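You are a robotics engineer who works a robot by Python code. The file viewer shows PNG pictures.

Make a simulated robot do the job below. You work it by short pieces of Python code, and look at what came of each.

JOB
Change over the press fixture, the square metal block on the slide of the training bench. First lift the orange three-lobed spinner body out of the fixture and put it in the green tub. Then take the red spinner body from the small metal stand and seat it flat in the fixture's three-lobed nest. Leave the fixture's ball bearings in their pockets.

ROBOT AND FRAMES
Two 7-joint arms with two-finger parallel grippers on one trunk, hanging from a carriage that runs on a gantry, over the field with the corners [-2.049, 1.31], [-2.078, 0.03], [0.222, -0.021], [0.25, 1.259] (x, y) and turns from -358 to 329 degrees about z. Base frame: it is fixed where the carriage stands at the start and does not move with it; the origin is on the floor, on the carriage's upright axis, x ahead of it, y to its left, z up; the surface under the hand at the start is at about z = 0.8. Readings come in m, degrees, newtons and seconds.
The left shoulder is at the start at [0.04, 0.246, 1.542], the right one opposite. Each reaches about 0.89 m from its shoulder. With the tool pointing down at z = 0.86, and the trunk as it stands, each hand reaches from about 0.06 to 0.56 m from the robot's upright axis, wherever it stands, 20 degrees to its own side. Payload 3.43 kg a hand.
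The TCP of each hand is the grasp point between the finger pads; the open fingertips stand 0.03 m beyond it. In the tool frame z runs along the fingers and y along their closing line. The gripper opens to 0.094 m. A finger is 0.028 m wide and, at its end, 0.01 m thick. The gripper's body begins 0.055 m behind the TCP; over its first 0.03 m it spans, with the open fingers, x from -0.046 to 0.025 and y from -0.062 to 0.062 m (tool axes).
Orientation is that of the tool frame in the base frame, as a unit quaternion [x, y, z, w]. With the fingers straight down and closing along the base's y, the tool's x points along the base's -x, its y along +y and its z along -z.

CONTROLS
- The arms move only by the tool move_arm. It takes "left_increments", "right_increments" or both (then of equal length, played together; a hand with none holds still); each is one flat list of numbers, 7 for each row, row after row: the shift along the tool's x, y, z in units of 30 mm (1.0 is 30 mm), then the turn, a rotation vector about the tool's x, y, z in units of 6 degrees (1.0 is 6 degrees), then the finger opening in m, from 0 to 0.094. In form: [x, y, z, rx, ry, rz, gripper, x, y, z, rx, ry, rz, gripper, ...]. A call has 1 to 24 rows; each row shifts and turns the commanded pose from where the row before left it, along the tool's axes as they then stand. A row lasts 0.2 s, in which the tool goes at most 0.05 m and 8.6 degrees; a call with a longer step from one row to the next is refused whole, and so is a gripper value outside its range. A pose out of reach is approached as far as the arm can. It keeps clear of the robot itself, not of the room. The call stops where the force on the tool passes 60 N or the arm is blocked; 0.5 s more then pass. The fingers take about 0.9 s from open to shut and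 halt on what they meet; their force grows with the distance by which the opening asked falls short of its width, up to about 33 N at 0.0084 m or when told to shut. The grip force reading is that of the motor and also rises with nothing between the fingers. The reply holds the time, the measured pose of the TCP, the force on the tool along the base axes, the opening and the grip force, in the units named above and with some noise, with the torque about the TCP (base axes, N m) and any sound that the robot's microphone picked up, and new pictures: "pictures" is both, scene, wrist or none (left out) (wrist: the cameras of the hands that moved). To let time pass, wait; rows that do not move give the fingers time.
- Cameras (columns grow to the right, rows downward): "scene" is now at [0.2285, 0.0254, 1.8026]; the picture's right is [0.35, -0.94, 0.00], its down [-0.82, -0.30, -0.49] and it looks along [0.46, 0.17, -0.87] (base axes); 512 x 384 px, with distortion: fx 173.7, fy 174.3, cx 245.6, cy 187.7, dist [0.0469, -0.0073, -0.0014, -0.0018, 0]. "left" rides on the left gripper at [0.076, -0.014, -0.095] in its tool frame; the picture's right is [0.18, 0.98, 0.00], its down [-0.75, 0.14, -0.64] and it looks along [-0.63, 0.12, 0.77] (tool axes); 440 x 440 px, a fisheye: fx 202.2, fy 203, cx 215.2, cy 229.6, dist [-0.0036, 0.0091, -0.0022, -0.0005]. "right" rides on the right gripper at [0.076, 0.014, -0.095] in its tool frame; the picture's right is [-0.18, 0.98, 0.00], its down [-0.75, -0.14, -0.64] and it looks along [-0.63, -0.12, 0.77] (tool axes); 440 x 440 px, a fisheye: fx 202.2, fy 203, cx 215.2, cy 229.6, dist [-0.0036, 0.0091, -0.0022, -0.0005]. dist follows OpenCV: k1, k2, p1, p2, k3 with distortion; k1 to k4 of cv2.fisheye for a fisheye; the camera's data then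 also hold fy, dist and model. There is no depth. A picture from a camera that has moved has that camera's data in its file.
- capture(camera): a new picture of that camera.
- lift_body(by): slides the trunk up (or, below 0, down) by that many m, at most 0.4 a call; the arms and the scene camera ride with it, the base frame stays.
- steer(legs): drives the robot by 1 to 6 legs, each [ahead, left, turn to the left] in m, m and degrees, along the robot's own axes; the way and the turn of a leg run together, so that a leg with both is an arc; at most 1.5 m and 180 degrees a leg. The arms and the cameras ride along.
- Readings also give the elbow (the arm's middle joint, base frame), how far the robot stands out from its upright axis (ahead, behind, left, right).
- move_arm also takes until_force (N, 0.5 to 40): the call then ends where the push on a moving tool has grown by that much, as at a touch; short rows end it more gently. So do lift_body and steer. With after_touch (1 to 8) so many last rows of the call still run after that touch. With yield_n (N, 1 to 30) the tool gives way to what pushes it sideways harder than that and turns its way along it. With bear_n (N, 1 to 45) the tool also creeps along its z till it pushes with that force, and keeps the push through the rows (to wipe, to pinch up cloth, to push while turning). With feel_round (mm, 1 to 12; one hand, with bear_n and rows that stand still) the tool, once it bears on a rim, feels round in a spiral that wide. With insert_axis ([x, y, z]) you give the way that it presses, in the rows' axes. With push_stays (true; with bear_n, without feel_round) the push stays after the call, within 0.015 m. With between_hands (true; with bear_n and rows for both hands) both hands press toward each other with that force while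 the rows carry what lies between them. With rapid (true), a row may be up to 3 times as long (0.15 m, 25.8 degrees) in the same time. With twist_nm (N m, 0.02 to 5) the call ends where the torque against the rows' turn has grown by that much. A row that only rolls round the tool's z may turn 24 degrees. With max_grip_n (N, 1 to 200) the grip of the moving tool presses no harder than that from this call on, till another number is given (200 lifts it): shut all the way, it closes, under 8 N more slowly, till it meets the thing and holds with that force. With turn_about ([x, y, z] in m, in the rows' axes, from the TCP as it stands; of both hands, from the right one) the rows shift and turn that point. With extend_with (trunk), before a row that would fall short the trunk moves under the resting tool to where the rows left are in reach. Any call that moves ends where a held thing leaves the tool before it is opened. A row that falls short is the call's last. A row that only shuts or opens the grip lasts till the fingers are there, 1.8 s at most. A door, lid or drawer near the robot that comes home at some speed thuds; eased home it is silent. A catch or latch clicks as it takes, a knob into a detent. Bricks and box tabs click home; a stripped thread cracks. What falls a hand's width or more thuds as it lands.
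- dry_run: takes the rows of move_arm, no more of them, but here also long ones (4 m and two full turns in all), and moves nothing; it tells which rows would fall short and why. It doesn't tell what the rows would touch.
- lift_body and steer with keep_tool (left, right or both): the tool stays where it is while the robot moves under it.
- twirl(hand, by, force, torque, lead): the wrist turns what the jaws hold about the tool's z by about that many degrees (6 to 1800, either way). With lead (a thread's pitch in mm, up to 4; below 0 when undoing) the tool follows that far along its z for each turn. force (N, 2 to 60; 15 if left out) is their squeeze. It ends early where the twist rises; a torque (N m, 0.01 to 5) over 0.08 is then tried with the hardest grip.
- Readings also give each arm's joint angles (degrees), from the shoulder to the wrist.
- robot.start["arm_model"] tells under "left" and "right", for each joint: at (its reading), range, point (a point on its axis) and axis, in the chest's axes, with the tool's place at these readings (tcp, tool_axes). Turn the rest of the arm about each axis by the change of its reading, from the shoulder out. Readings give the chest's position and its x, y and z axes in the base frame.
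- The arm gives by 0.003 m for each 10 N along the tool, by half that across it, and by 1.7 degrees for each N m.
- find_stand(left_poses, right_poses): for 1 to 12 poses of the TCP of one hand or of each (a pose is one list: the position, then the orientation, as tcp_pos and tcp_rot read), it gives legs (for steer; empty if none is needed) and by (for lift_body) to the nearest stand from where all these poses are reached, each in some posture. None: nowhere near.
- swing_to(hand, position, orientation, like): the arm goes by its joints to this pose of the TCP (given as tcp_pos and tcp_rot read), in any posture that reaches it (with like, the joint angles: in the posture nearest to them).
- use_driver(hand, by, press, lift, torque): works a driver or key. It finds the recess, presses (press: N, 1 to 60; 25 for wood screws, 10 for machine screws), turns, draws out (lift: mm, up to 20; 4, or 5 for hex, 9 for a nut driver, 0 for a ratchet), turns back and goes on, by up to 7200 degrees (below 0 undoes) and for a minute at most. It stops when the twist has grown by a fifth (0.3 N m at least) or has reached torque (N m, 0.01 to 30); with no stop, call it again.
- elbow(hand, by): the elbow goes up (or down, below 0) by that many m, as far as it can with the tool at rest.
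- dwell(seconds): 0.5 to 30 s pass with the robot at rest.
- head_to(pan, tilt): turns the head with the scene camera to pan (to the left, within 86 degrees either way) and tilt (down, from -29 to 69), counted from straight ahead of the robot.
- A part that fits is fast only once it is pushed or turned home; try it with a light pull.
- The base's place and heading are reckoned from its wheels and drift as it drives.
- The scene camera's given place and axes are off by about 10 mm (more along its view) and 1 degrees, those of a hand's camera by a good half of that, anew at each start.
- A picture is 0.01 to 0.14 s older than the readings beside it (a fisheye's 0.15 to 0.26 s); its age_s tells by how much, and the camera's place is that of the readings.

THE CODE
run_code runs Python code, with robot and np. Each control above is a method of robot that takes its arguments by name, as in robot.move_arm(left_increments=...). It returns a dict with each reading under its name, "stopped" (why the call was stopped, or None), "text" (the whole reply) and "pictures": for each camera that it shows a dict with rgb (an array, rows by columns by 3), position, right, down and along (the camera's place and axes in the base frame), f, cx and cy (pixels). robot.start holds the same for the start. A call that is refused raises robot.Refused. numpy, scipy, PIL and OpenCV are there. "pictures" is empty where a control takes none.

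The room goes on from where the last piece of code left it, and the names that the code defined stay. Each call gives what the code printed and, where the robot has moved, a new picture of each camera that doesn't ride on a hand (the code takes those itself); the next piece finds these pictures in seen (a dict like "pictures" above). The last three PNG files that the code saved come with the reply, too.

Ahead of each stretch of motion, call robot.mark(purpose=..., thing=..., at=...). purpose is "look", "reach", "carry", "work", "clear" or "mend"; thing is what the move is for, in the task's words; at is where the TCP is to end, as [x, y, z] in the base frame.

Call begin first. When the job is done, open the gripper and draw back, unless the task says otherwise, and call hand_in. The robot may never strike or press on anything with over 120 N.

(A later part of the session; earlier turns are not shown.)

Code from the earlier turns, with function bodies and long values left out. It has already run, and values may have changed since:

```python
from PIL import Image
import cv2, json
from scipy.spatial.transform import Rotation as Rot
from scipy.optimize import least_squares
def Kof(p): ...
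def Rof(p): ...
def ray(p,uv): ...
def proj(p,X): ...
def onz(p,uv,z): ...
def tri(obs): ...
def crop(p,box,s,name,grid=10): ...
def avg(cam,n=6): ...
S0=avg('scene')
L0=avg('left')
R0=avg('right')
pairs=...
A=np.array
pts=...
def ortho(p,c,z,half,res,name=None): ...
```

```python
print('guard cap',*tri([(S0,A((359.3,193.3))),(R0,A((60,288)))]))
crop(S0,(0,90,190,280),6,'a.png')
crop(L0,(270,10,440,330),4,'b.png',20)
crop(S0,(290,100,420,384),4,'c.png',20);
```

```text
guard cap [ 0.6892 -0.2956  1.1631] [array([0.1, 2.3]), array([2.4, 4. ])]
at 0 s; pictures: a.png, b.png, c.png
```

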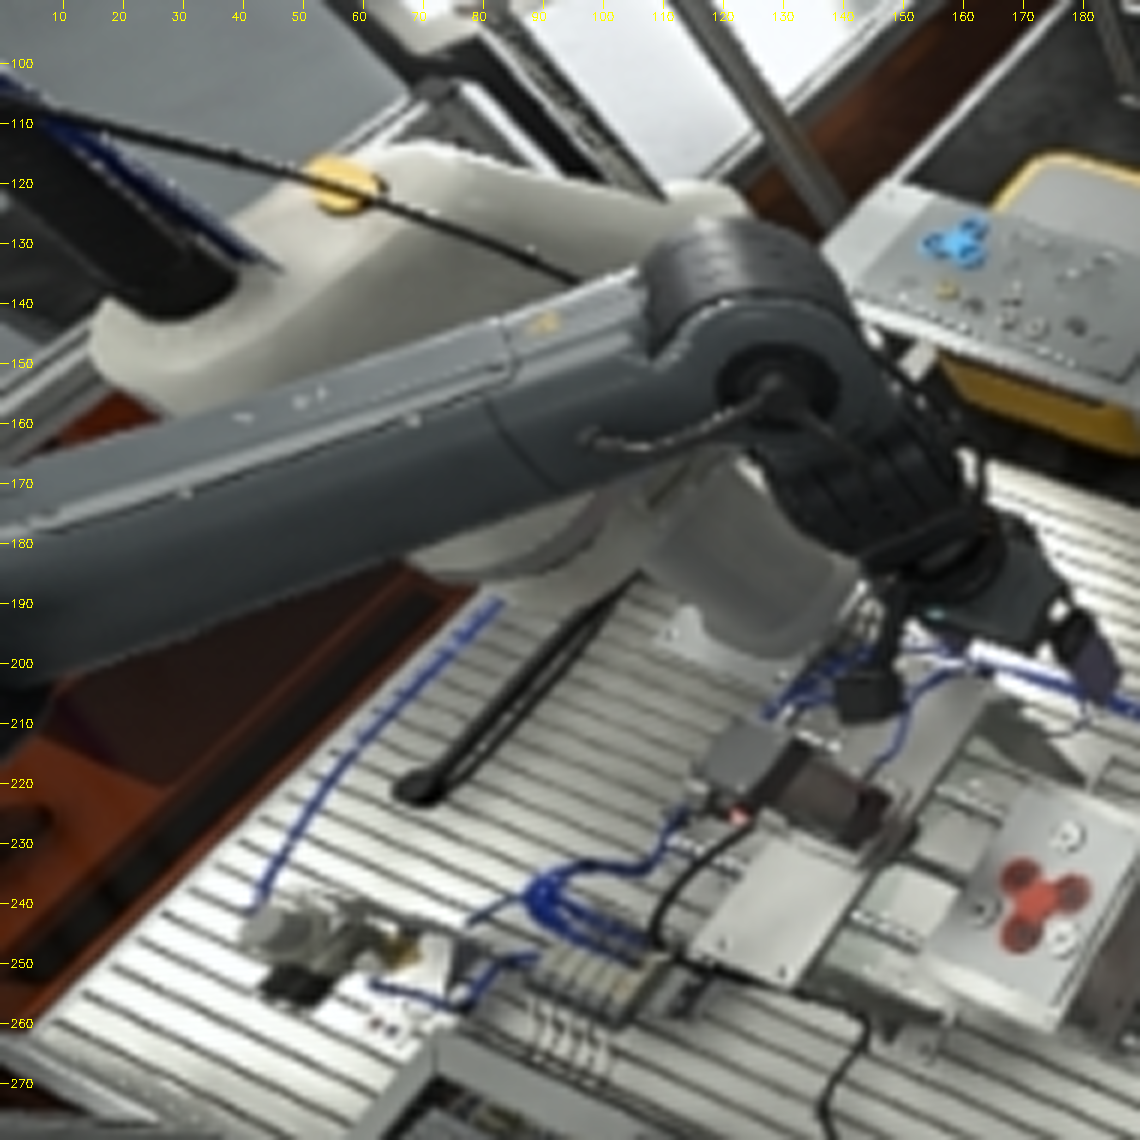

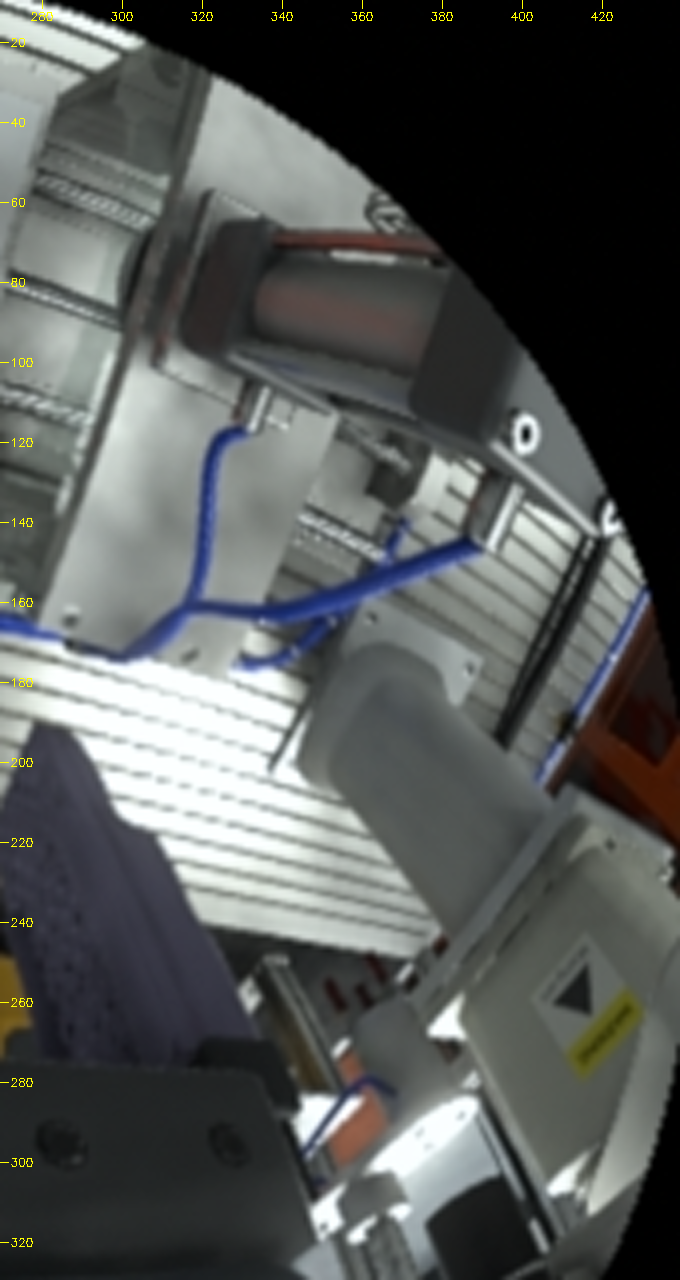

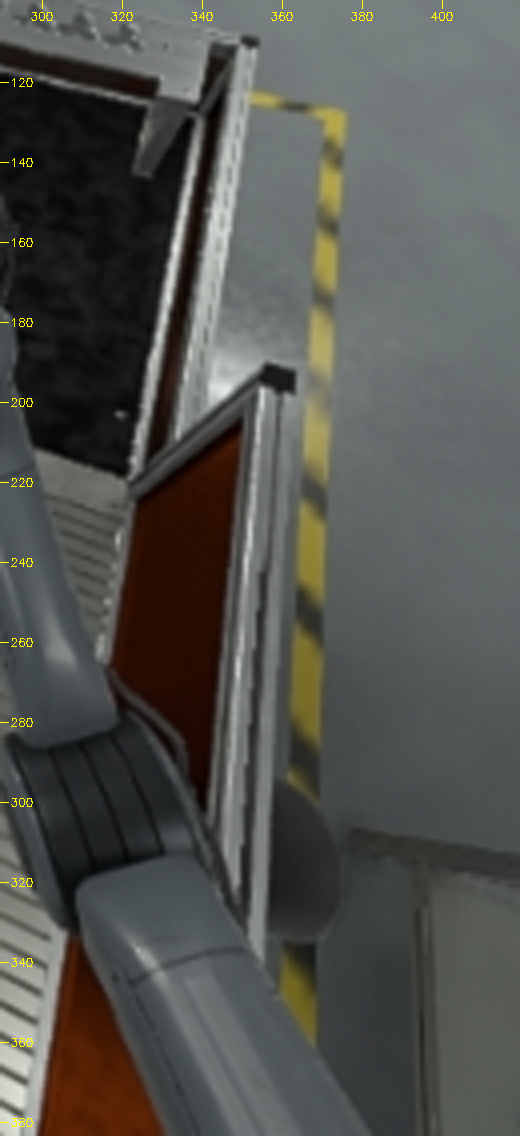

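```python
print('cyl',*tri([(S0,A((131.5,212))),(L0,A((392,120)))]))
print('cyl2',*tri([(S0,A((121,208.5))),(L0,A((419,143)))]))
print('colbolt',*tri([(S0,A((111.5,195.3))),(L0,A((387,176.3)))]))
for z in (1.2,1.3,1.4,1.5): print(z,onz(S0,[(15,147),(57,120),(70,114),(120,122),(90,186),(0,110)],z)[:,:2].round(2).tolist())
def Rdown(yaw,pitch=0):
    # yaw 0: start orientation; pitch>0: fingers lean outward (away from camera side)
    return Rot.from_euler('z',yaw,degrees=True)*Rot.from_euler('y',-pitch,degrees=True)*Rot.from_quat([0,1,0,0])
def pose(p,R): return list(map(float,p))+list(map(float,R.as_quat()))
def fs(**k):
    r=robot.find_stand(**k); print(r['text'] if r else r)
fs(left_poses=[pose((0.293,0.394,1.02),Rdown(3))])
fs(left_poses=[pose((0.98,0.17,0.85),Rdown(0))])
fs(left_poses=[pose((0.98,0.17,0.85),Rdown(-30))])
fs(left_poses=[pose((0.97,0.17,0.86),Rdown(0,20))])
fs(left_poses=[pose((0.658,0.074,0.99),Rdown(-30))])
fs(right_poses=[pose((0.658,0.074,0.99),Rdown(-30))])
fs(right_poses=[pose((0.293,0.394,1.02),Rdown(3))])
fs(left_poses=[pose((0.658,0.074,0.99),Rdown(-30)),pose((0.293,0.394,1.02),Rdown(3))])
fs(left_poses=[pose((0.658,0.074,0.99),Rdown(-30)),pose((0.98,0.17,0.85),Rdown(0))])
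```

```text
cyl [0.3053 0.5073 1.1711] [array([1.2, 1.9]), array([ 6.6, 10. ])]
cyl2 [0.3042 0.569  1.1546] [array([0.3, 2. ]), array([2.1, 8.4])]
colbolt [0.4075 1.0289 0.7558] [array([-0.5,  1.3]), array([-0.4,  2.4])]
1.2 [[0.39, 1.13], [0.58, 1.11], [0.63, 1.09], [0.67, 0.84], [0.34, 0.71], [0.53, 1.4]]
1.3 [[0.36, 0.95], [0.52, 0.93], [0.56, 0.91], [0.6, 0.7], [0.32, 0.59], [0.48, 1.17]]
1.4 [[0.33, 0.76], [0.46, 0.75], [0.5, 0.74], [0.53, 0.57], [0.3, 0.48], [0.43, 0.95]]
1.5 [[0.31, 0.58], [0.4, 0.57], [0.43, 0.56], [0.45, 0.43], [0.29, 0.37], [0.38, 0.72]]
legs: []
by: 0.0
legs: [[0.2238, 0.0783, 0.0], [0.0, 0.0, -60.0]]
by: -0.3
legs: [[0.2238, 0.0783, 0.0], [0.0, 0.0, -60.0]]
by: -0.3
legs: [[0.2217, -0.0177, 0.0], [0.0, 0.0, -30.0]]
by: -0.3
legs: [[0.2217, -0.0177, 0.0]]
by: 0.0
legs: [[0.15, 0.15, 0.0]]
by: -0.1
legs: [[0.15, 0.225, 0.0]]
by: 0.0
legs: [[0.2217, -0.0177, 0.0]]
by: 0.0
legs: [[0.2217, -0.0177, 0.0], [0.0, 0.0, -30.0]]
by: -0.4
at 0 s; pictures: scene
```

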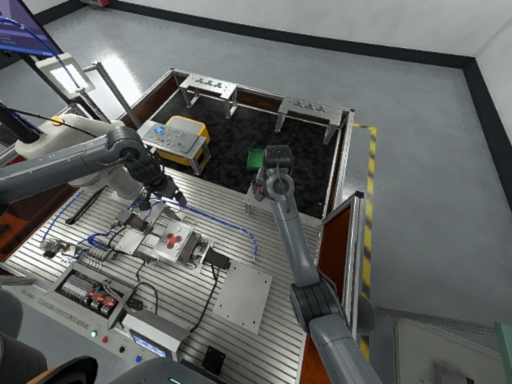

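```python
AM=robot.start['arm_model']
def fk(hand,q):
    m=AM[hand]; R=np.eye(3); t=np.zeros(3); pts=[]
    for i in range(7):
        p=A(m['point'][i]); a=A(m['axis'][i]); a=a/np.linalg.norm(a)
        pts.append(R@p+t)
        Ri=Rot.from_rotvec(a*np.radians(q[i]-m['at'][i])).as_matrix(); ti=p-Ri@p
        t=R@ti+t; R=R@Ri
    return R@A(m['tcp'])+t, R@A(m['tool_axes']).T, A(pts)
def ik(hand,p,R,base,q0=None,w=0.002):
    m=AM[hand]; q0=A(m['at'] if q0 is None else q0,float); rg=A(m['range'])
    Rb=Rot.from_euler('z',base[3],degrees=True).as_matrix(); tb=A(base[:3])
    pl=Rb.T@(A(p)-tb); Rl=Rb.T@R.as_matrix()
    def f(q):
        x,Rr,_=fk(hand,q)
        return np.r_[(x-pl)*100,Rot.from_matrix(Rl.T@Rr).as_rotvec()*20,(q-q0)*w]
    s=least_squares(f,np.clip(q0,rg[:,0]+.1,rg[:,1]-.1),bounds=(rg[:,0],rg[:,1]))
    x,Rr,pts=fk(hand,s.x)
    return s.x.round(1),round(np.linalg.norm(x-pl),4),round(np.degrees(np.linalg.norm(s.fun[3:6])/20),1),(pts@Rb.T+tb)[[1,3,5]].round(3).tolist()
for b in [(0,0,1.541,0),(0.22,0,1.541,0),(0.22,0.1,1.541,-45),(0.22,0.15,1.45,-60),(0.1,0.2,1.5,-45),(0.0,0.2,1.5,-45)]:
    print(b)
    print(' fix',ik('left',(0.293,0.394,1.02),Rdown(3),b))
    print(' red',ik('left',(0.658,0.074,0.99),Rdown(-29),b))
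for b in [(0.22,0,1.541,-30),(0.22,0.1,1.541,-45),(0.22,0.15,1.45,-45),(0.22,0.25,1.45,-60),(0.22,0.25,1.40,-60),(0.22,0.25,1.54,-60)]:
    print(b)
    for pt in (0,15,30):
        print(' tub',pt,ik('left',(0.97,0.17,0.85),Rdown(-10,pt),b))
```

```text
(0, 0, 1.541, 0)
 fix (array([ 44.5,  73.7, -88.4, 109.5, -52.2, -24.2, 120.2]), np.float64(0.0), np.float64(0.0), [[0.04, 0.246, 1.541], [0.128, 0.563, 1.452], [0.293, 0.394, 1.21]])
 red (array([  67.1,  -12.4, -147. ,   14.6,  -37.8,   33.5,  120.3]), np.float64(0.0275), np.float64(7.8), [[0.04, 0.246, 1.541], [0.331, 0.157, 1.389], [0.612, 0.093, 1.191]])
(0.22, 0, 1.541, 0)
 fix (array([  30. ,   91. , -111.8,  127.8,  -10.3,  -36.5,   98.8]), np.float64(0.0), np.float64(0.0), [[0.26, 0.246, 1.541], [0.262, 0.585, 1.515], [0.293, 0.394, 1.21]])
 red (array([ 57. ,  16.8, -92.4,  73.4, -68.1, -26.4, 113.1]), np.float64(0.0), np.float64(0.0), [[0.26, 0.246, 1.541], [0.539, 0.314, 1.358], [0.658, 0.074, 1.18]])
(0.22, 0.1, 1.541, -45)
 fix (array([ -29.9,   60. , -103.4,  120.8,   65.1,  -43.4,   91. ]), np.float64(0.0), np.float64(0.0), [[0.422, 0.246, 1.541], [0.546, 0.516, 1.375], [0.293, 0.394, 1.21]])
 red (array([ 43.1,  56.1, -85. , 103.4, -59.3, -31.5, 143.3]), np.float64(0.0), np.float64(0.0), [[0.422, 0.246, 1.541], [0.714, 0.327, 1.386], [0.658, 0.074, 1.18]])
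(0.22, 0.15, 1.45, -60)
 fix (array([-62.1,  45.9, -82.6, 131.7,  82. , -32.7,  68.3]), np.float64(0.0), np.float64(0.0), [[0.453, 0.238, 1.45], [0.532, 0.545, 1.326], [0.293, 0.394, 1.21]])
 red (array([ 48.1,  73.2, -83.9, 122.5, -65.6, -27.5, 163.6]), np.float64(0.0), np.float64(0.0), [[0.453, 0.238, 1.45], [0.775, 0.312, 1.367], [0.658, 0.074, 1.18]])
(0.1, 0.2, 1.5, -45)
 fix (array([   6.5,   76.8, -114.5,  140.5,   35.7,  -59.2,  112. ]), np.float64(0.0001), np.float64(0.0), [[0.302, 0.346, 1.5], [0.53, 0.575, 1.394], [0.293, 0.394, 1.21]])
 red (array([ 56.7,  43.7, -81.5,  77.6, -69.4, -19.5, 134.5]), np.float64(0.0), np.float64(0.0), [[0.302, 0.346, 1.5], [0.611, 0.337, 1.358], [0.658, 0.074, 1.18]])
(0.0, 0.2, 1.5, -45)
 fix (array([  31.3,   91.4, -111.4,  138.3,  -14.4,  -46.2,  148. ]), np.float64(0.0), np.float64(0.0), [[0.202, 0.346, 1.5], [0.443, 0.585, 1.476], [0.293, 0.394, 1.21]])
 red (array([ 62.9,  37.1, -85.3,  51.1, -67.1,  -9. , 117.3]), np.float64(0.0), np.float64(0.0), [[0.202, 0.346, 1.5], [0.512, 0.29, 1.371], [0.658, 0.074, 1.18]])
(0.22, 0, 1.541, -30)
 tub 0 (array([  49.7,   22.5, -147. ,    9.9,  -10.8,   32.7,  154.8]), np.float64(0.0527), np.float64(9.6), [[0.378, 0.193, 1.541], [0.631, 0.178, 1.314], [0.899, 0.177, 1.072]])
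 tub 15 (array([  47.3,   22.5, -147. ,   10.1,   -4.9,   21.7,  157.8]), np.float64(0.0344), np.float64(4.3), [[0.378, 0.193, 1.541], [0.623, 0.184, 1.305], [0.883, 0.18, 1.053]])
 tub 30 (array([  43.6,   22.9, -138.9,   10.3,   -0.4,    7.9,  152.1]), np.float64(0.0215), np.float64(1.3), [[0.378, 0.193, 1.541], [0.61, 0.189, 1.293], [0.858, 0.185, 1.028]])
(0.22, 0.1, 1.541, -45)
 tub 0 (array([  45.4,   28.5, -147. ,    9.8,   -6.3,   36. ,  168.6]), np.float64(0.0307), np.float64(5.6), [[0.422, 0.246, 1.541], [0.667, 0.209, 1.308], [0.929, 0.178, 1.06]])
 tub 15 (array([  43. ,   27.8, -147. ,   10.2,   -3. ,   23.1,  170.8]), np.float64(0.0103), np.float64(1.3), [[0.422, 0.246, 1.541], [0.658, 0.212, 1.298], [0.91, 0.18, 1.04]])
 tub 30 (array([ 35. ,  35.1, -86.2,  22.3, -10.5,  -4.6, 115.6]), np.float64(0.0001), np.float64(0.0), [[0.422, 0.246, 1.541], [0.663, 0.245, 1.301], [0.876, 0.186, 1.015]])
(0.22, 0.15, 1.45, -45)
 tub 0 (array([  58.9,   28.8, -143.7,   17.2,  -24.2,   41.7,  156.2]), np.float64(0.0001), np.float64(0.0), [[0.422, 0.296, 1.45], [0.702, 0.224, 1.27], [0.97, 0.17, 1.04]])
 tub 15 (array([ 48.6,  45.7, -83.8,  42.2, -39.6,  -8.5, 118.4]), np.float64(0.0), np.float64(0.0), [[0.422, 0.296, 1.45], [0.717, 0.313, 1.281], [0.922, 0.179, 1.034]])
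 tub 30 (array([ 43.5,  52.3, -87. ,  58.1, -20.8, -22.7, 121.5]), np.float64(0.0), np.float64(0.0), [[0.422, 0.296, 1.45], [0.712, 0.358, 1.283], [0.876, 0.186, 1.015]])
(0.22, 0.25, 1.45, -60)
 tub 0 (array([  54.8,   41.5, -113.6,   22.9,  -42. ,   27.1,  139.6]), np.float64(0.0001), np.float64(0.0), [[0.453, 0.338, 1.45], [0.737, 0.253, 1.283], [0.97, 0.17, 1.04]])
 tub 15 (array([ 41.8,  55.9, -79.9,  50.2, -38.5, -10.3, 130.6]), np.float64(0.0), np.float64(0.0), [[0.453, 0.338, 1.45], [0.755, 0.342, 1.293], [0.922, 0.179, 1.034]])
 tub 30 (array([ 38.5,  60. , -85.5,  62.8, -21.6, -25.9, 134.8]), np.float64(0.0), np.float64(0.0), [[0.453, 0.338, 1.45], [0.756, 0.37, 1.298], [0.876, 0.186, 1.015]])
(0.22, 0.25, 1.4, -60)
 tub 0 (array([ 53. ,  52.6, -83.7,  37.1, -58.1,   5.1, 124.7]), np.float64(0.0), np.float64(0.0), [[0.453, 0.338, 1.4], [0.763, 0.302, 1.264], [0.97, 0.17, 1.04]])
 tub 15 (array([ 45.1,  63.4, -79.7,  62.1, -43.5, -13.4, 134.5]), np.float64(0.0), np.float64(0.0), [[0.453, 0.338, 1.4], [0.769, 0.37, 1.277], [0.922, 0.179, 1.034]])
 tub 30 (array([ 42.3,  67.1, -85.2,  73.6, -27. , -29.1, 137.3]), np.float64(0.0), np.float64(0.0), [[0.453, 0.338, 1.4], [0.768, 0.393, 1.283], [0.876, 0.186, 1.015]])
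(0.22, 0.25, 1.54, -60)
 tub 0 (array([  43.4,   31.9, -137.8,   10.2,  -11.1,   35.7,  172. ]), np.float64(0.0259), np.float64(4.9), [[0.453, 0.338, 1.54], [0.687, 0.256, 1.307], [0.937, 0.183, 1.057]])
 tub 15 (array([  41.4,   30.3, -135.8,   10.4,  -10.8,   22. ,  172. ]), np.float64(0.0054), np.float64(0.8), [[0.453, 0.338, 1.54], [0.677, 0.255, 1.298], [0.916, 0.181, 1.037]])
 tub 30 (array([ 33. ,  39.7, -83.4,  28.8, -13.8, -13.1, 127.7]), np.float64(0.0), np.float64(0.0), [[0.453, 0.338, 1.54], [0.698, 0.3, 1.307], [0.876, 0.186, 1.015]])
at 0 s; pictures: none, as the robot has not moved
```

```python
from scipy.spatial.transform import Slerp
last=dict(robot.start)
def upd(r):
    for k,v in r.items():
        if k not in('pictures',): last[k]=v
    return r
def cur(h='left'): return A(last[h+'_tcp_pos'],float),Rot.from_quat(last[h+'_tcp_rot'])
def rows_from(poses,grips,h='left',start=None):
    p,R=start or cur(h); out=[]
    for (p1,R1),g in zip(poses,grips):
        d=R.inv().apply(p1-p)/0.03; w=np.degrees((R.inv()*R1).as_rotvec())/6
        out+=list(map(float,d))+list(map(float,w))+[float(g)]; p,R=p1,R1
    return out
def ease(n): 
    t=np.arange(1,n+1)/n; return 0.5-0.5*np.cos(np.pi*t)
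def line(p1,R1,n,h='left',start=None):
    p,R=start or cur(h); sl=Slerp([0,1],Rot.concatenate([R,R1]))
    return [(p+(A(p1)-p)*s,sl(min(s,1))) for s in ease(n)]
def bez(ctrl,R1,n,h='left',r0=0.0,r1=1.0,start=None):
    p,R=start or cur(h); sl=Slerp([0,1],Rot.concatenate([R,R1])); C=[p]+[A(c,float) for c in ctrl]
    def B(t):
        Q=list(C)
        while len(Q)>1: Q=[(1-t)*a+t*b for a,b in zip(Q,Q[1:])]
        return Q[0]
    ts=np.linspace(0,1,200); Ps=A([B(t) for t in ts]); L=np.r_[0,np.cumsum(np.linalg.norm(np.diff(Ps,axis=0),axis=1))]
    out=[]
    for s in ease(n):
        u=np.clip((s-r0)/(r1-r0),0,1)
        out.append((B(np.interp(s*L[-1],L,ts)),sl(u)))
    return out
def show(r,h='left'):
    R=Rot.from_quat(r[h+'_tcp_rot']); e=(R*Rot.from_quat([0,1,0,0]).inv()).as_euler('ZYX',degrees=True)
    print('stopped',r['stopped'],'t',r['time_s'],'pos',r[h+'_tcp_pos'],'ypr',e.round(2),'F',r[h+'_ft_force'],'T',r[h+'_wrist_torque'],'w',r[h+'_gripper_width'],'gf',r[h+'_grip_force'])
    print('  q',r[h+'_joint angles'],'elbow',r[h+'_elbow'],'base',r.get('robot x, y, heading'),'chest',r.get('chest position'))
def go(poses,g,**k):
    gs=g if hasattr(g,'__len__') else [g]*len(poses)
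    r=upd(robot.move_arm(left_increments=rows_from(poses,gs),**k)); show(r); return r
ps=bez([(0.31,0.394,1.17),(0.293,0.394,1.13),(0.293,0.394,1.07)],Rdown(3),9)
print(robot.dry_run(left_increments=rows_from(ps,[0.09]*9))['text'])
robot.mark(purpose='reach',thing='orange spinner body',at=[0.293,0.394,1.02])
r=go(ps,0.09); print(r['text'])
L1=avg('left'); print(L1['position'])
crop(L1,(0,0,440,440),2.5,'a.png',20);crop(L1,(120,60,320,240),5,'b.png');
```

```text
every row is in reach
stopped None t 2.2 pos [0.2945, 0.394, 1.0692] ypr [3.09 0.11 0.12] F [0.6, 0.2, -1.1] T [-0.01, -0.01, 0.0] w 0.0901 gf 0.1
  q [50.8, 77.9, -88.5, 116.2, -58.9, -22.4, 125.0] elbow [0.1186, 0.5723, 1.4784] base [-0.0021, -0.0005, -0.1] chest [0.0007, -0.0005, 1.541]
time_s: 2.2
left_tcp_pos: [0.2945, 0.394, 1.0692]
left_tcp_rot: [-0.027, 1.0, 0.001, -0.001]
left_ft_force: [0.6, 0.2, -1.1]
left_wrist_torque: [-0.01, -0.01, 0.0]
left_gripper_width: 0.0901
left_grip_force: 0.1
left_joint angles: [50.8, 77.9, -88.5, 116.2, -58.9, -22.4, 125.0]
left_elbow: [0.1186, 0.5723, 1.4784]
right_tcp_pos: [0.5332, 0.0449, 1.2255]
right_tcp_rot: [0.0, 1.0, 0.0, -0.001]
right_ft_force: [-0.3, -0.5, -0.4]
right_wrist_torque: [0.02, 0.01, -0.03]
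right_gripper_width: 0.0942
right_grip_force: 0.1
right_joint angles: [35.1, -15.9, -30.7, 76.7, 13.8, -115.1, 21.2]
right_elbow: [0.2494, -0.1383, 1.2948]
left joints allow a turn about the tool's z of: [300.0, -40.0]
trunk travel left (down, up): [-0.695, 0.086]
robot x, y, heading: [-0.0021, -0.0005, -0.1]
stands out: [0.583, 0.094, 0.642, 0.317]
chest position: [0.0007, -0.0005, 1.541]
chest axes: [[1.0, 0.0, 0.0], [0.0, 1.0, 0.0], [0.0, 0.0, 1.0]]
head pan, tilt: [20.4, 60.8]
[0.2178 0.3773 1.1638]
at 2 s; pictures: scene, a.png, b.png
```

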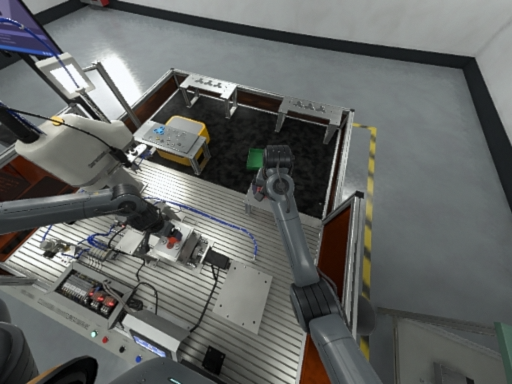

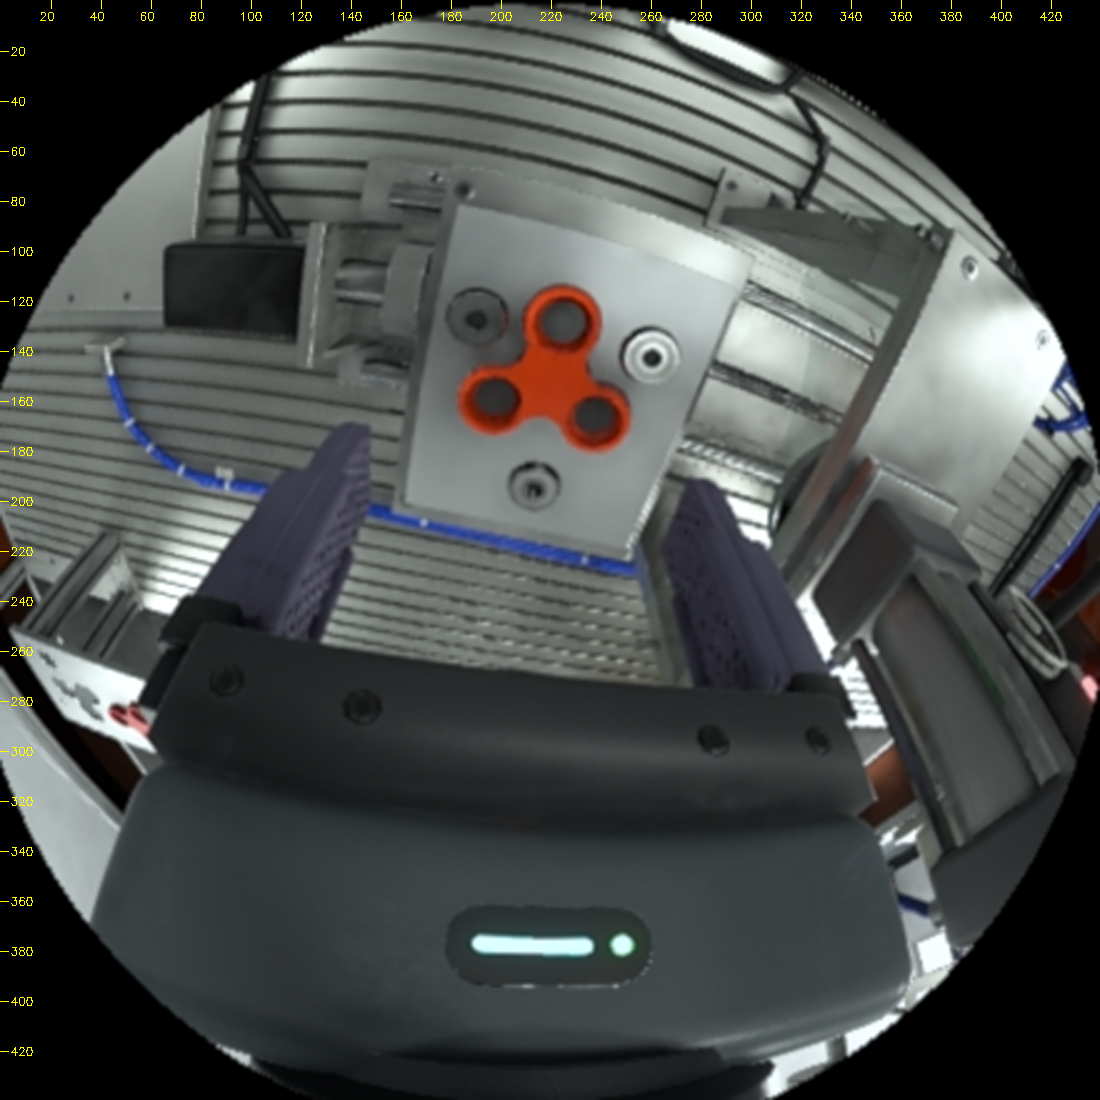

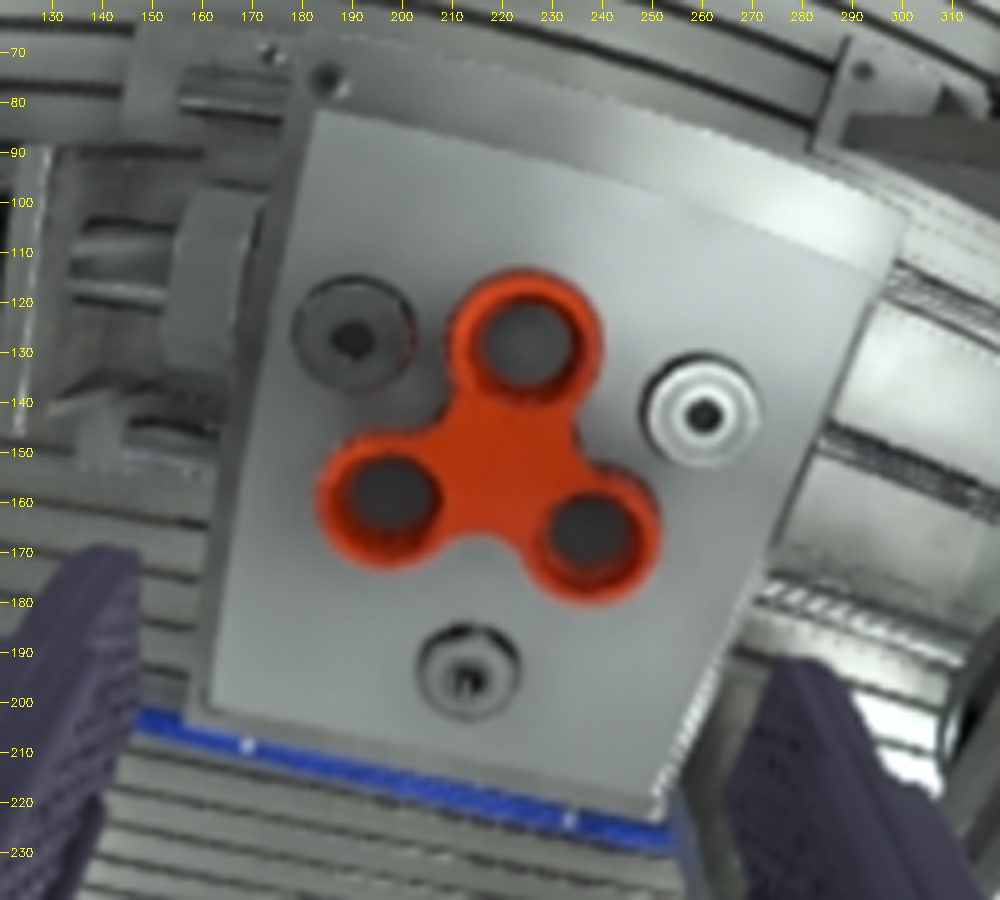

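```python
pp={'b1':((209,43.1),(190.3,126.5)),'b2':((258,52.4),(259.9,141.9)),'b3':((226.8,91.5),(213.1,193.9)),
'c1':((202.6,16.6),(182.9,81.5)),'c2':((185.5,100.1),(161.5,200.5)),'c3':((280.1,35.8),(295.1,115.1)),'c4':((257.9,114.8),(249.5,218.9)),
'A':((232.6,43.5),(224.5,128.5)),'B':((214.3,64.8),(196.9,159.7)),'C':((243.9,69.0),(237.7,166.9))}
for k,(a,b) in pp.items(): print(k,*tri([(L0,A(a)),(L1,A(b))]))
S1=avg('scene')
crop(L1,(170,100,280,210),9,'a.png');crop(L0,(195,25,275,105),12,'b.png');crop(S1,(0,60,260,300),4,'c.png',20);
```

```text
b1 [0.2585 0.3627 0.9711] [array([0.6, 0.1]), array([-0.8, -0.1])]
b2 [0.2568 0.4309 0.9713] [array([ 0.5, -0. ]), array([-0.7, -0. ])]
b3 [0.3269 0.401  0.9689] [array([0.5, 0. ]), array([-0.7, -0.1])]
c1 [0.2172 0.3468 0.9708] [array([0.9, 0.2]), array([-1.4, -0.3])]
c2 [0.3501 0.3444 0.9664] [array([0.6, 0.1]), array([-0.7, -0.1])]
c3 [0.2193 0.4557 0.9702] [array([ 0.4, -0.1]), array([-0.6,  0. ])]
c4 [0.3515 0.4536 0.9663] [array([0.1, 0. ]), array([-0.2, -0. ])]
A [0.253  0.3941 0.9729] [array([0.5, 0. ]), array([-0.8, -0.1])]
B [0.2905 0.3759 0.9717] [array([0.4, 0.1]), array([-0.6, -0.1])]
C [0.2878 0.4171 0.9731] [array([0.6, 0. ]), array([-0.8, -0.1])]
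at 2 s; pictures: a.png, b.png, c.png
```

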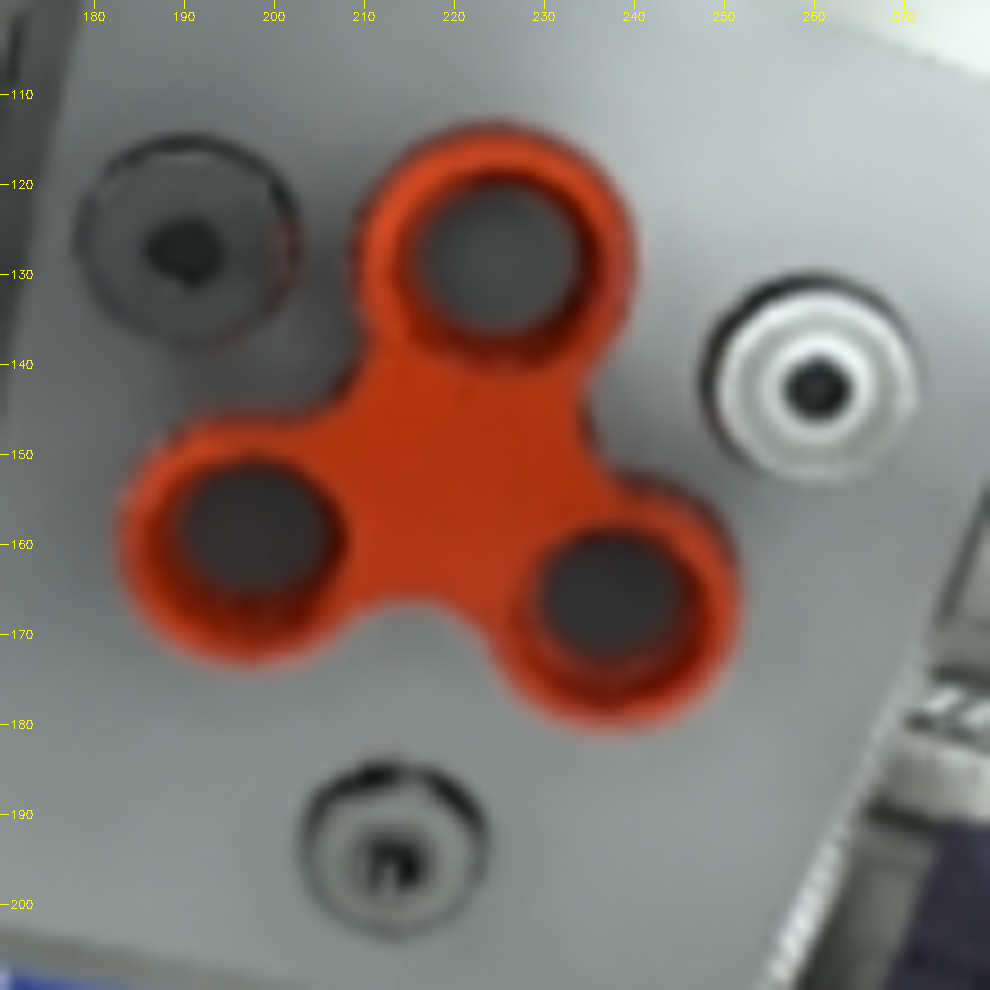

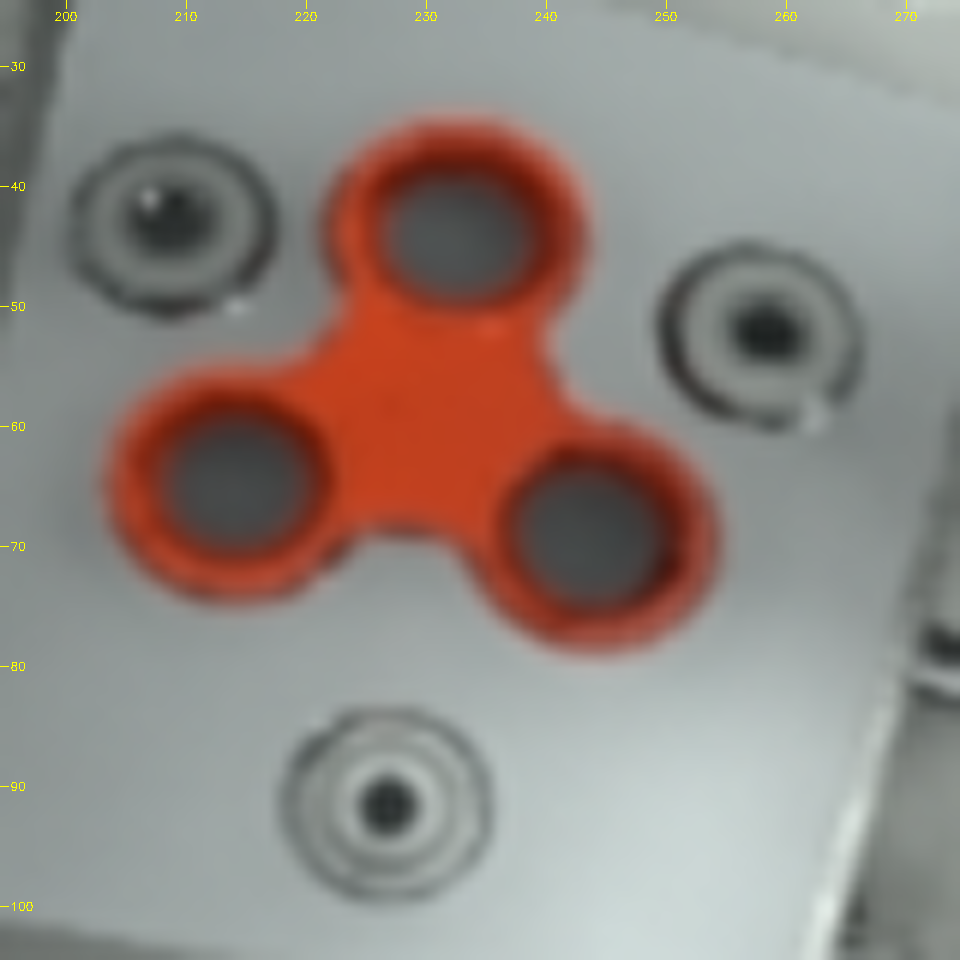

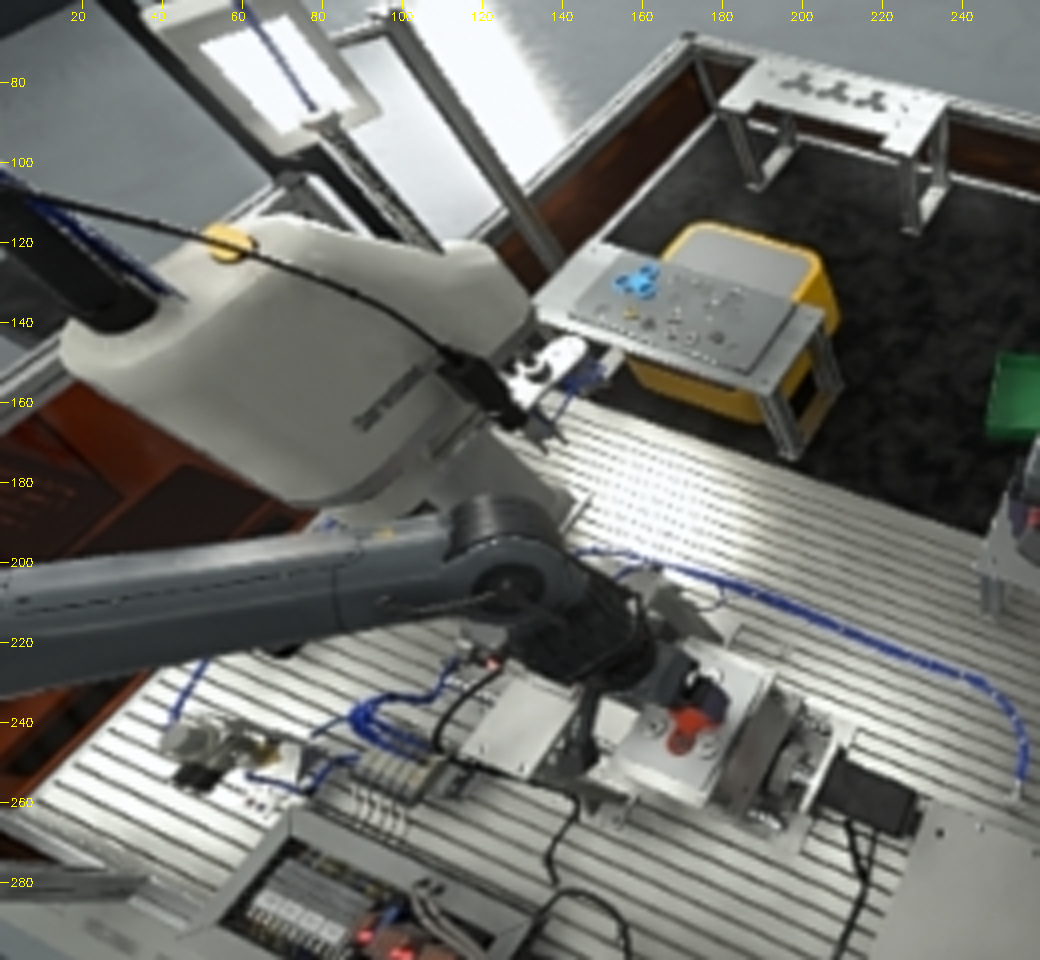

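```python
def tool_cam(p,pos,R):
    q=dict(p); Ri=R.inv()
    q['position']=Ri.apply(p['position']-pos)
    for k in('right','down','along'): q[k]=Ri.apply(p[k])
    return q
pose0=(A(robot.start['left_tcp_pos']),Rot.from_quat(robot.start['left_tcp_rot'])); pose1=cur()
T0=tool_cam(L0,*pose0);T1=tool_cam(L1,*pose1)
for T in(T0,T1): print(T['position'],T['right'],T['down'],T['along'])
def side(T,y,res=0.0001):
    xs=np.arange(-0.03,0.03,res); zs=np.arange(-0.045,0.04,res)
    Z,X=np.meshgrid(zs,xs,indexing='ij')
    uv=proj(T,np.stack([X.ravel(),np.full(X.size,y),Z.ravel()],1)).reshape(*X.shape,2).astype(np.float32)
    im=cv2.remap(T['rgb'],uv[...,0],uv[...,1],cv2.INTER_CUBIC)
    im=(255*(im/255.)**0.6).astype(np.uint8)
    for x in(-0.014,0,0.014): c=int((x+0.03)/res); im[::6,c]=(255,255,0)
    for z in(0,0.03): c=int((z+0.045)/res); im[c,::6]=(255,255,0)
    return im
Image.fromarray(np.hstack([side(T1,-0.045),side(T1,0.045)])).save('a.png')
Image.fromarray(np.hstack([side(T0,-0.047),side(T0,0.047)])).save('b.png')
crop(L1,(60,150,360,310),4,'c.png',20);
```

```text
[ 0.0759 -0.0134 -0.094 ] [0.1846 0.9828 0.0004] [-0.7531  0.1417 -0.6424] [-0.6314  0.1182  0.7663]
[ 0.0777 -0.0123 -0.0945] [0.1857 0.9825 0.0018] [-0.7527  0.1433 -0.6427] [-0.6317  0.1179  0.7662]
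at 2 s; pictures: a.png, b.png, c.png
```

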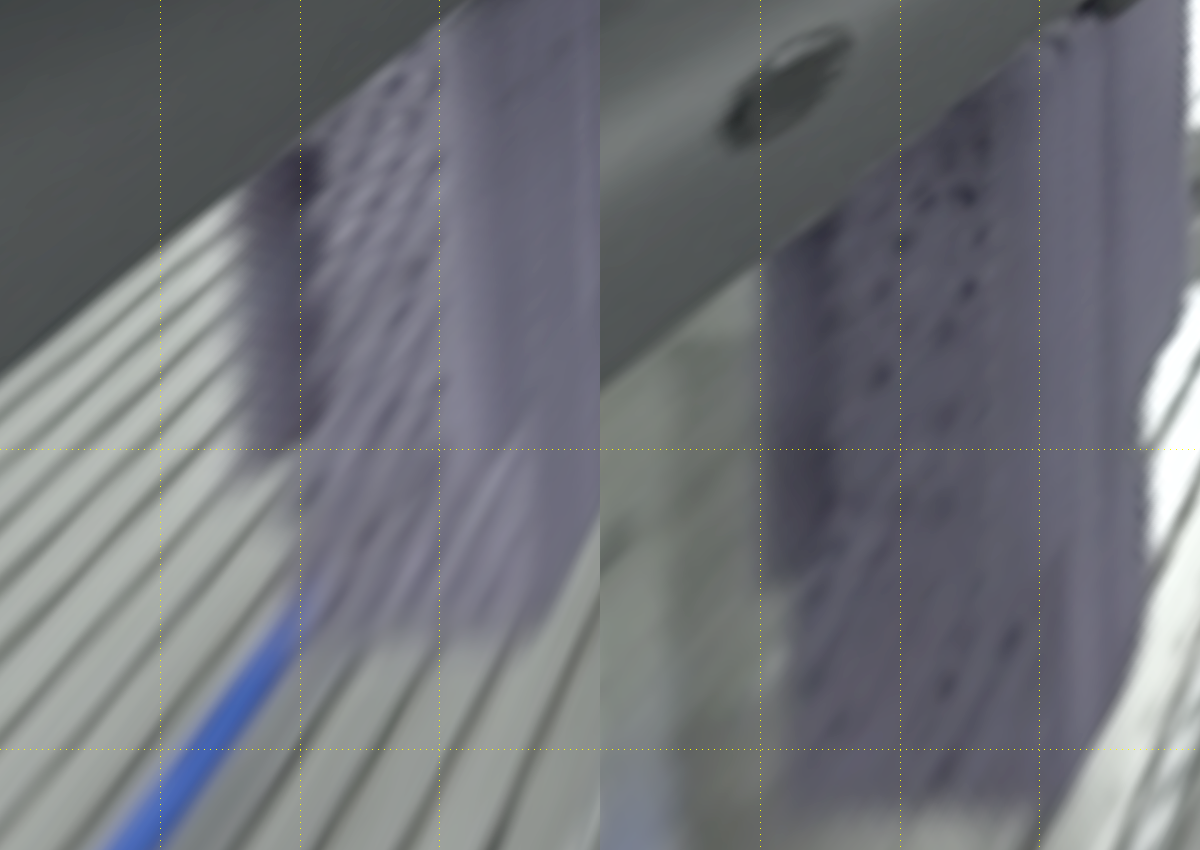

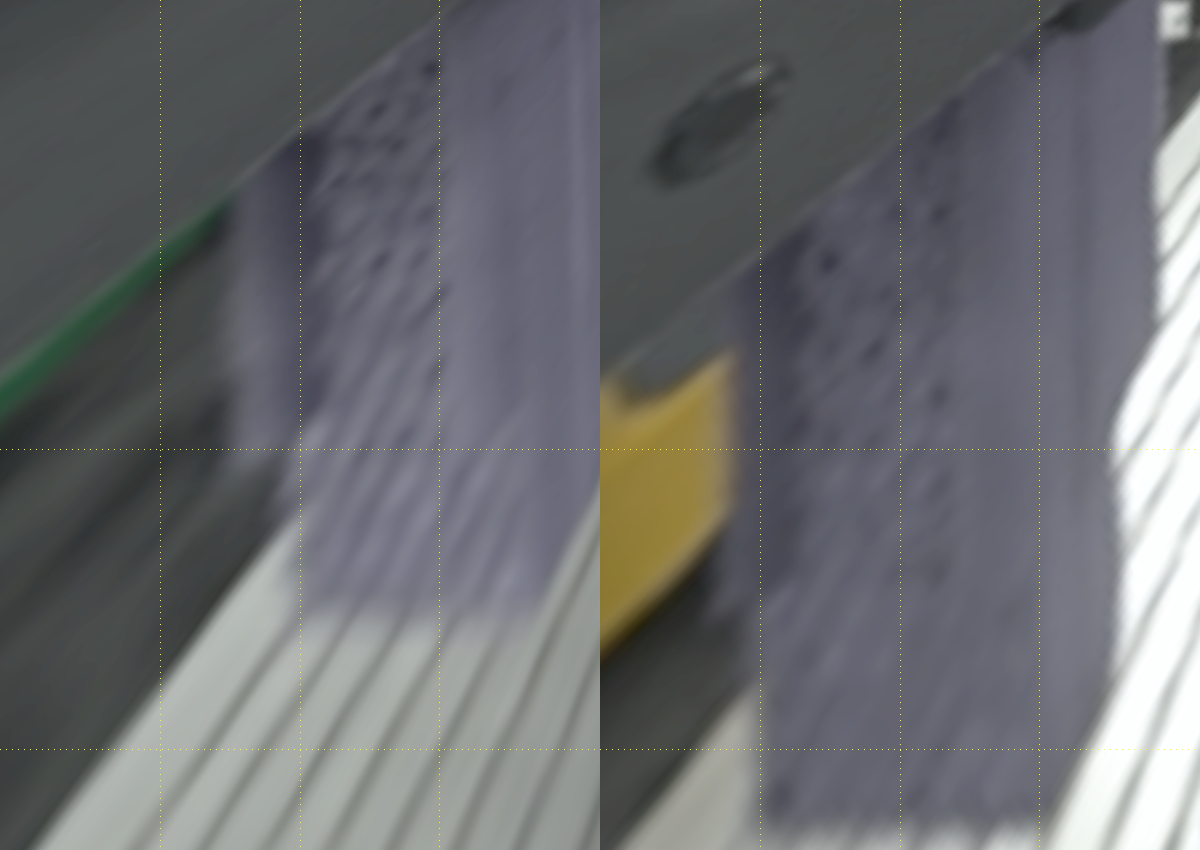

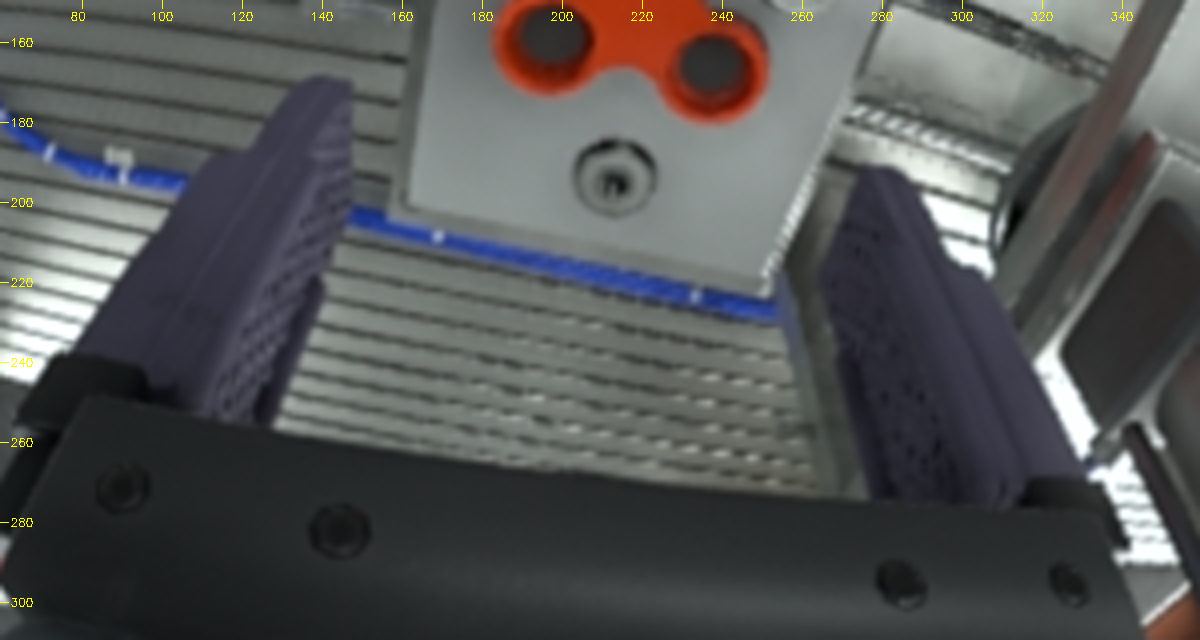

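```python
Cn=A([0.076,-0.014,-0.095]); Rn=Rof(T0)
def cam_tool(e):
    R=Rot.from_rotvec(np.radians(e[3:6])).as_matrix()@Rn
    return dict(L0,position=Cn+A(e[:3])/1000,right=R[:,0],down=R[:,1],along=R[:,2])
def cam_world(e,pos,R,rgb=None):
    T=cam_tool(e); q=dict(T); q['position']=pos+R.apply(T['position'])
    for k in('right','down','along'): q[k]=R.apply(T[k])
    if rgb is not None: q['rgb']=rgb
    return q
def handpose(p,ps):
    # mean of TCP reading and the pose implied by the camera's data
    R2=Rot.from_matrix(Rof(p)@Rn.T); p2=p['position']-R2.apply(Cn)
    return (p2+ps[0])/2,Rot.concatenate([R2,ps[1]]).mean()
H=[handpose(L0,pose0),handpose(L1,pose1)]
print(H[0][0],H[1][0])
def refine(pa,pb,ua,z,half=0.012,res=0.0004,srch=0.012):
    X=onz(pa,[ua],z)[0]
    def o(p,h):
        n=int(round(h/res)); g=np.arange(-n,n+1)*res; a,b=np.meshgrid(g,g,indexing='ij')
        uv=proj(p,np.stack([X[0]+a.ravel(),X[1]+b.ravel(),np.full(a.size,z)],1)).reshape(*a.shape,2).astype(np.float32)
        return cv2.remap(p['rgb'],uv[...,0],uv[...,1],cv2.INTER_CUBIC),n
    ta,na=o(pa,half); tb,nb=o(pb,half+srch)
    m=cv2.matchTemplate(tb,ta,cv2.TM_CCOEFF_NORMED); i,j=np.unravel_index(m.argmax(),m.shape)
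    return proj(pb,X+A([i-(nb-na),j-(nb-na),0])*res)[0],m.max()
obs={k:{0:A(a),1:A(b)} for k,(a,b) in pp.items()}
for k,ua,z in [('ph1',(95.7,62.4),0.815),('hose',(70.3,98),0.81),('t1',(75,119),0.81),('t2',(82,127.7),0.81),('t3',(93.5,135),0.81),('t4',(110.6,137),0.81),('t5',(138,139.3),0.81),('t6',(184.3,146),0.81),('hole',(203.6,14.3),0.95)]:
    u,s=refine(L0,L1,ua,z,half=0.016 if z<0.9 else 0.008,srch=0.02); print(k,u,round(s,2),*tri([(L0,A(ua)),(L1,u)]))
    if s>0.8: obs[k]={0:A(ua),1:u}
```

```text
[0.4013 0.3968 1.1862] [0.2936 0.3948 1.0689]
ph1 [ 61.9063 107.4842] 0.89 [0.2744 0.1044 0.8302] [array([-0.9, -0.5]), array([1. , 0.5])]
hose [ 44.1471 145.2208] 0.88 [0.3596 0.0228 0.8106] [array([0.6, 0.3]), array([-0.7, -0.3])]
t1 [ 51.3205 168.4598] 0.91 [0.4172 0.036  0.8097] [array([0.6, 0.2]), array([-0.6, -0.2])]
t2 [ 59.5006 178.5174] 0.89 [0.4418 0.0577 0.8092] [array([0.6, 0.2]), array([-0.6, -0.2])]
t3 [ 72.369  187.3739] 0.9 [0.4628 0.0923 0.8064] [array([0.6, 0.2]), array([-0.7, -0.2])]
t4 [ 89.9064 191.2342] 0.8 [0.468  0.1419 0.8031] [array([0.4, 0.1]), array([-0.5, -0.1])]
t5 [124.916 194.587] 0.15 [0.4769 0.2176 0.7807] [array([2.9, 0.3]), array([-3.2, -0.3])]
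t6 [169.2158 208.3862] 0.68 [0.4733 0.3369 0.8072] [array([0.5, 0.1]), array([-0.5, -0.1])]
hole [184.2079  74.8653] 0.75 [0.2106 0.3461 0.964 ] [array([0.6, 0.1]), array([-0.9, -0.2])]
at 2 s; pictures: none, as the robot has not moved
```

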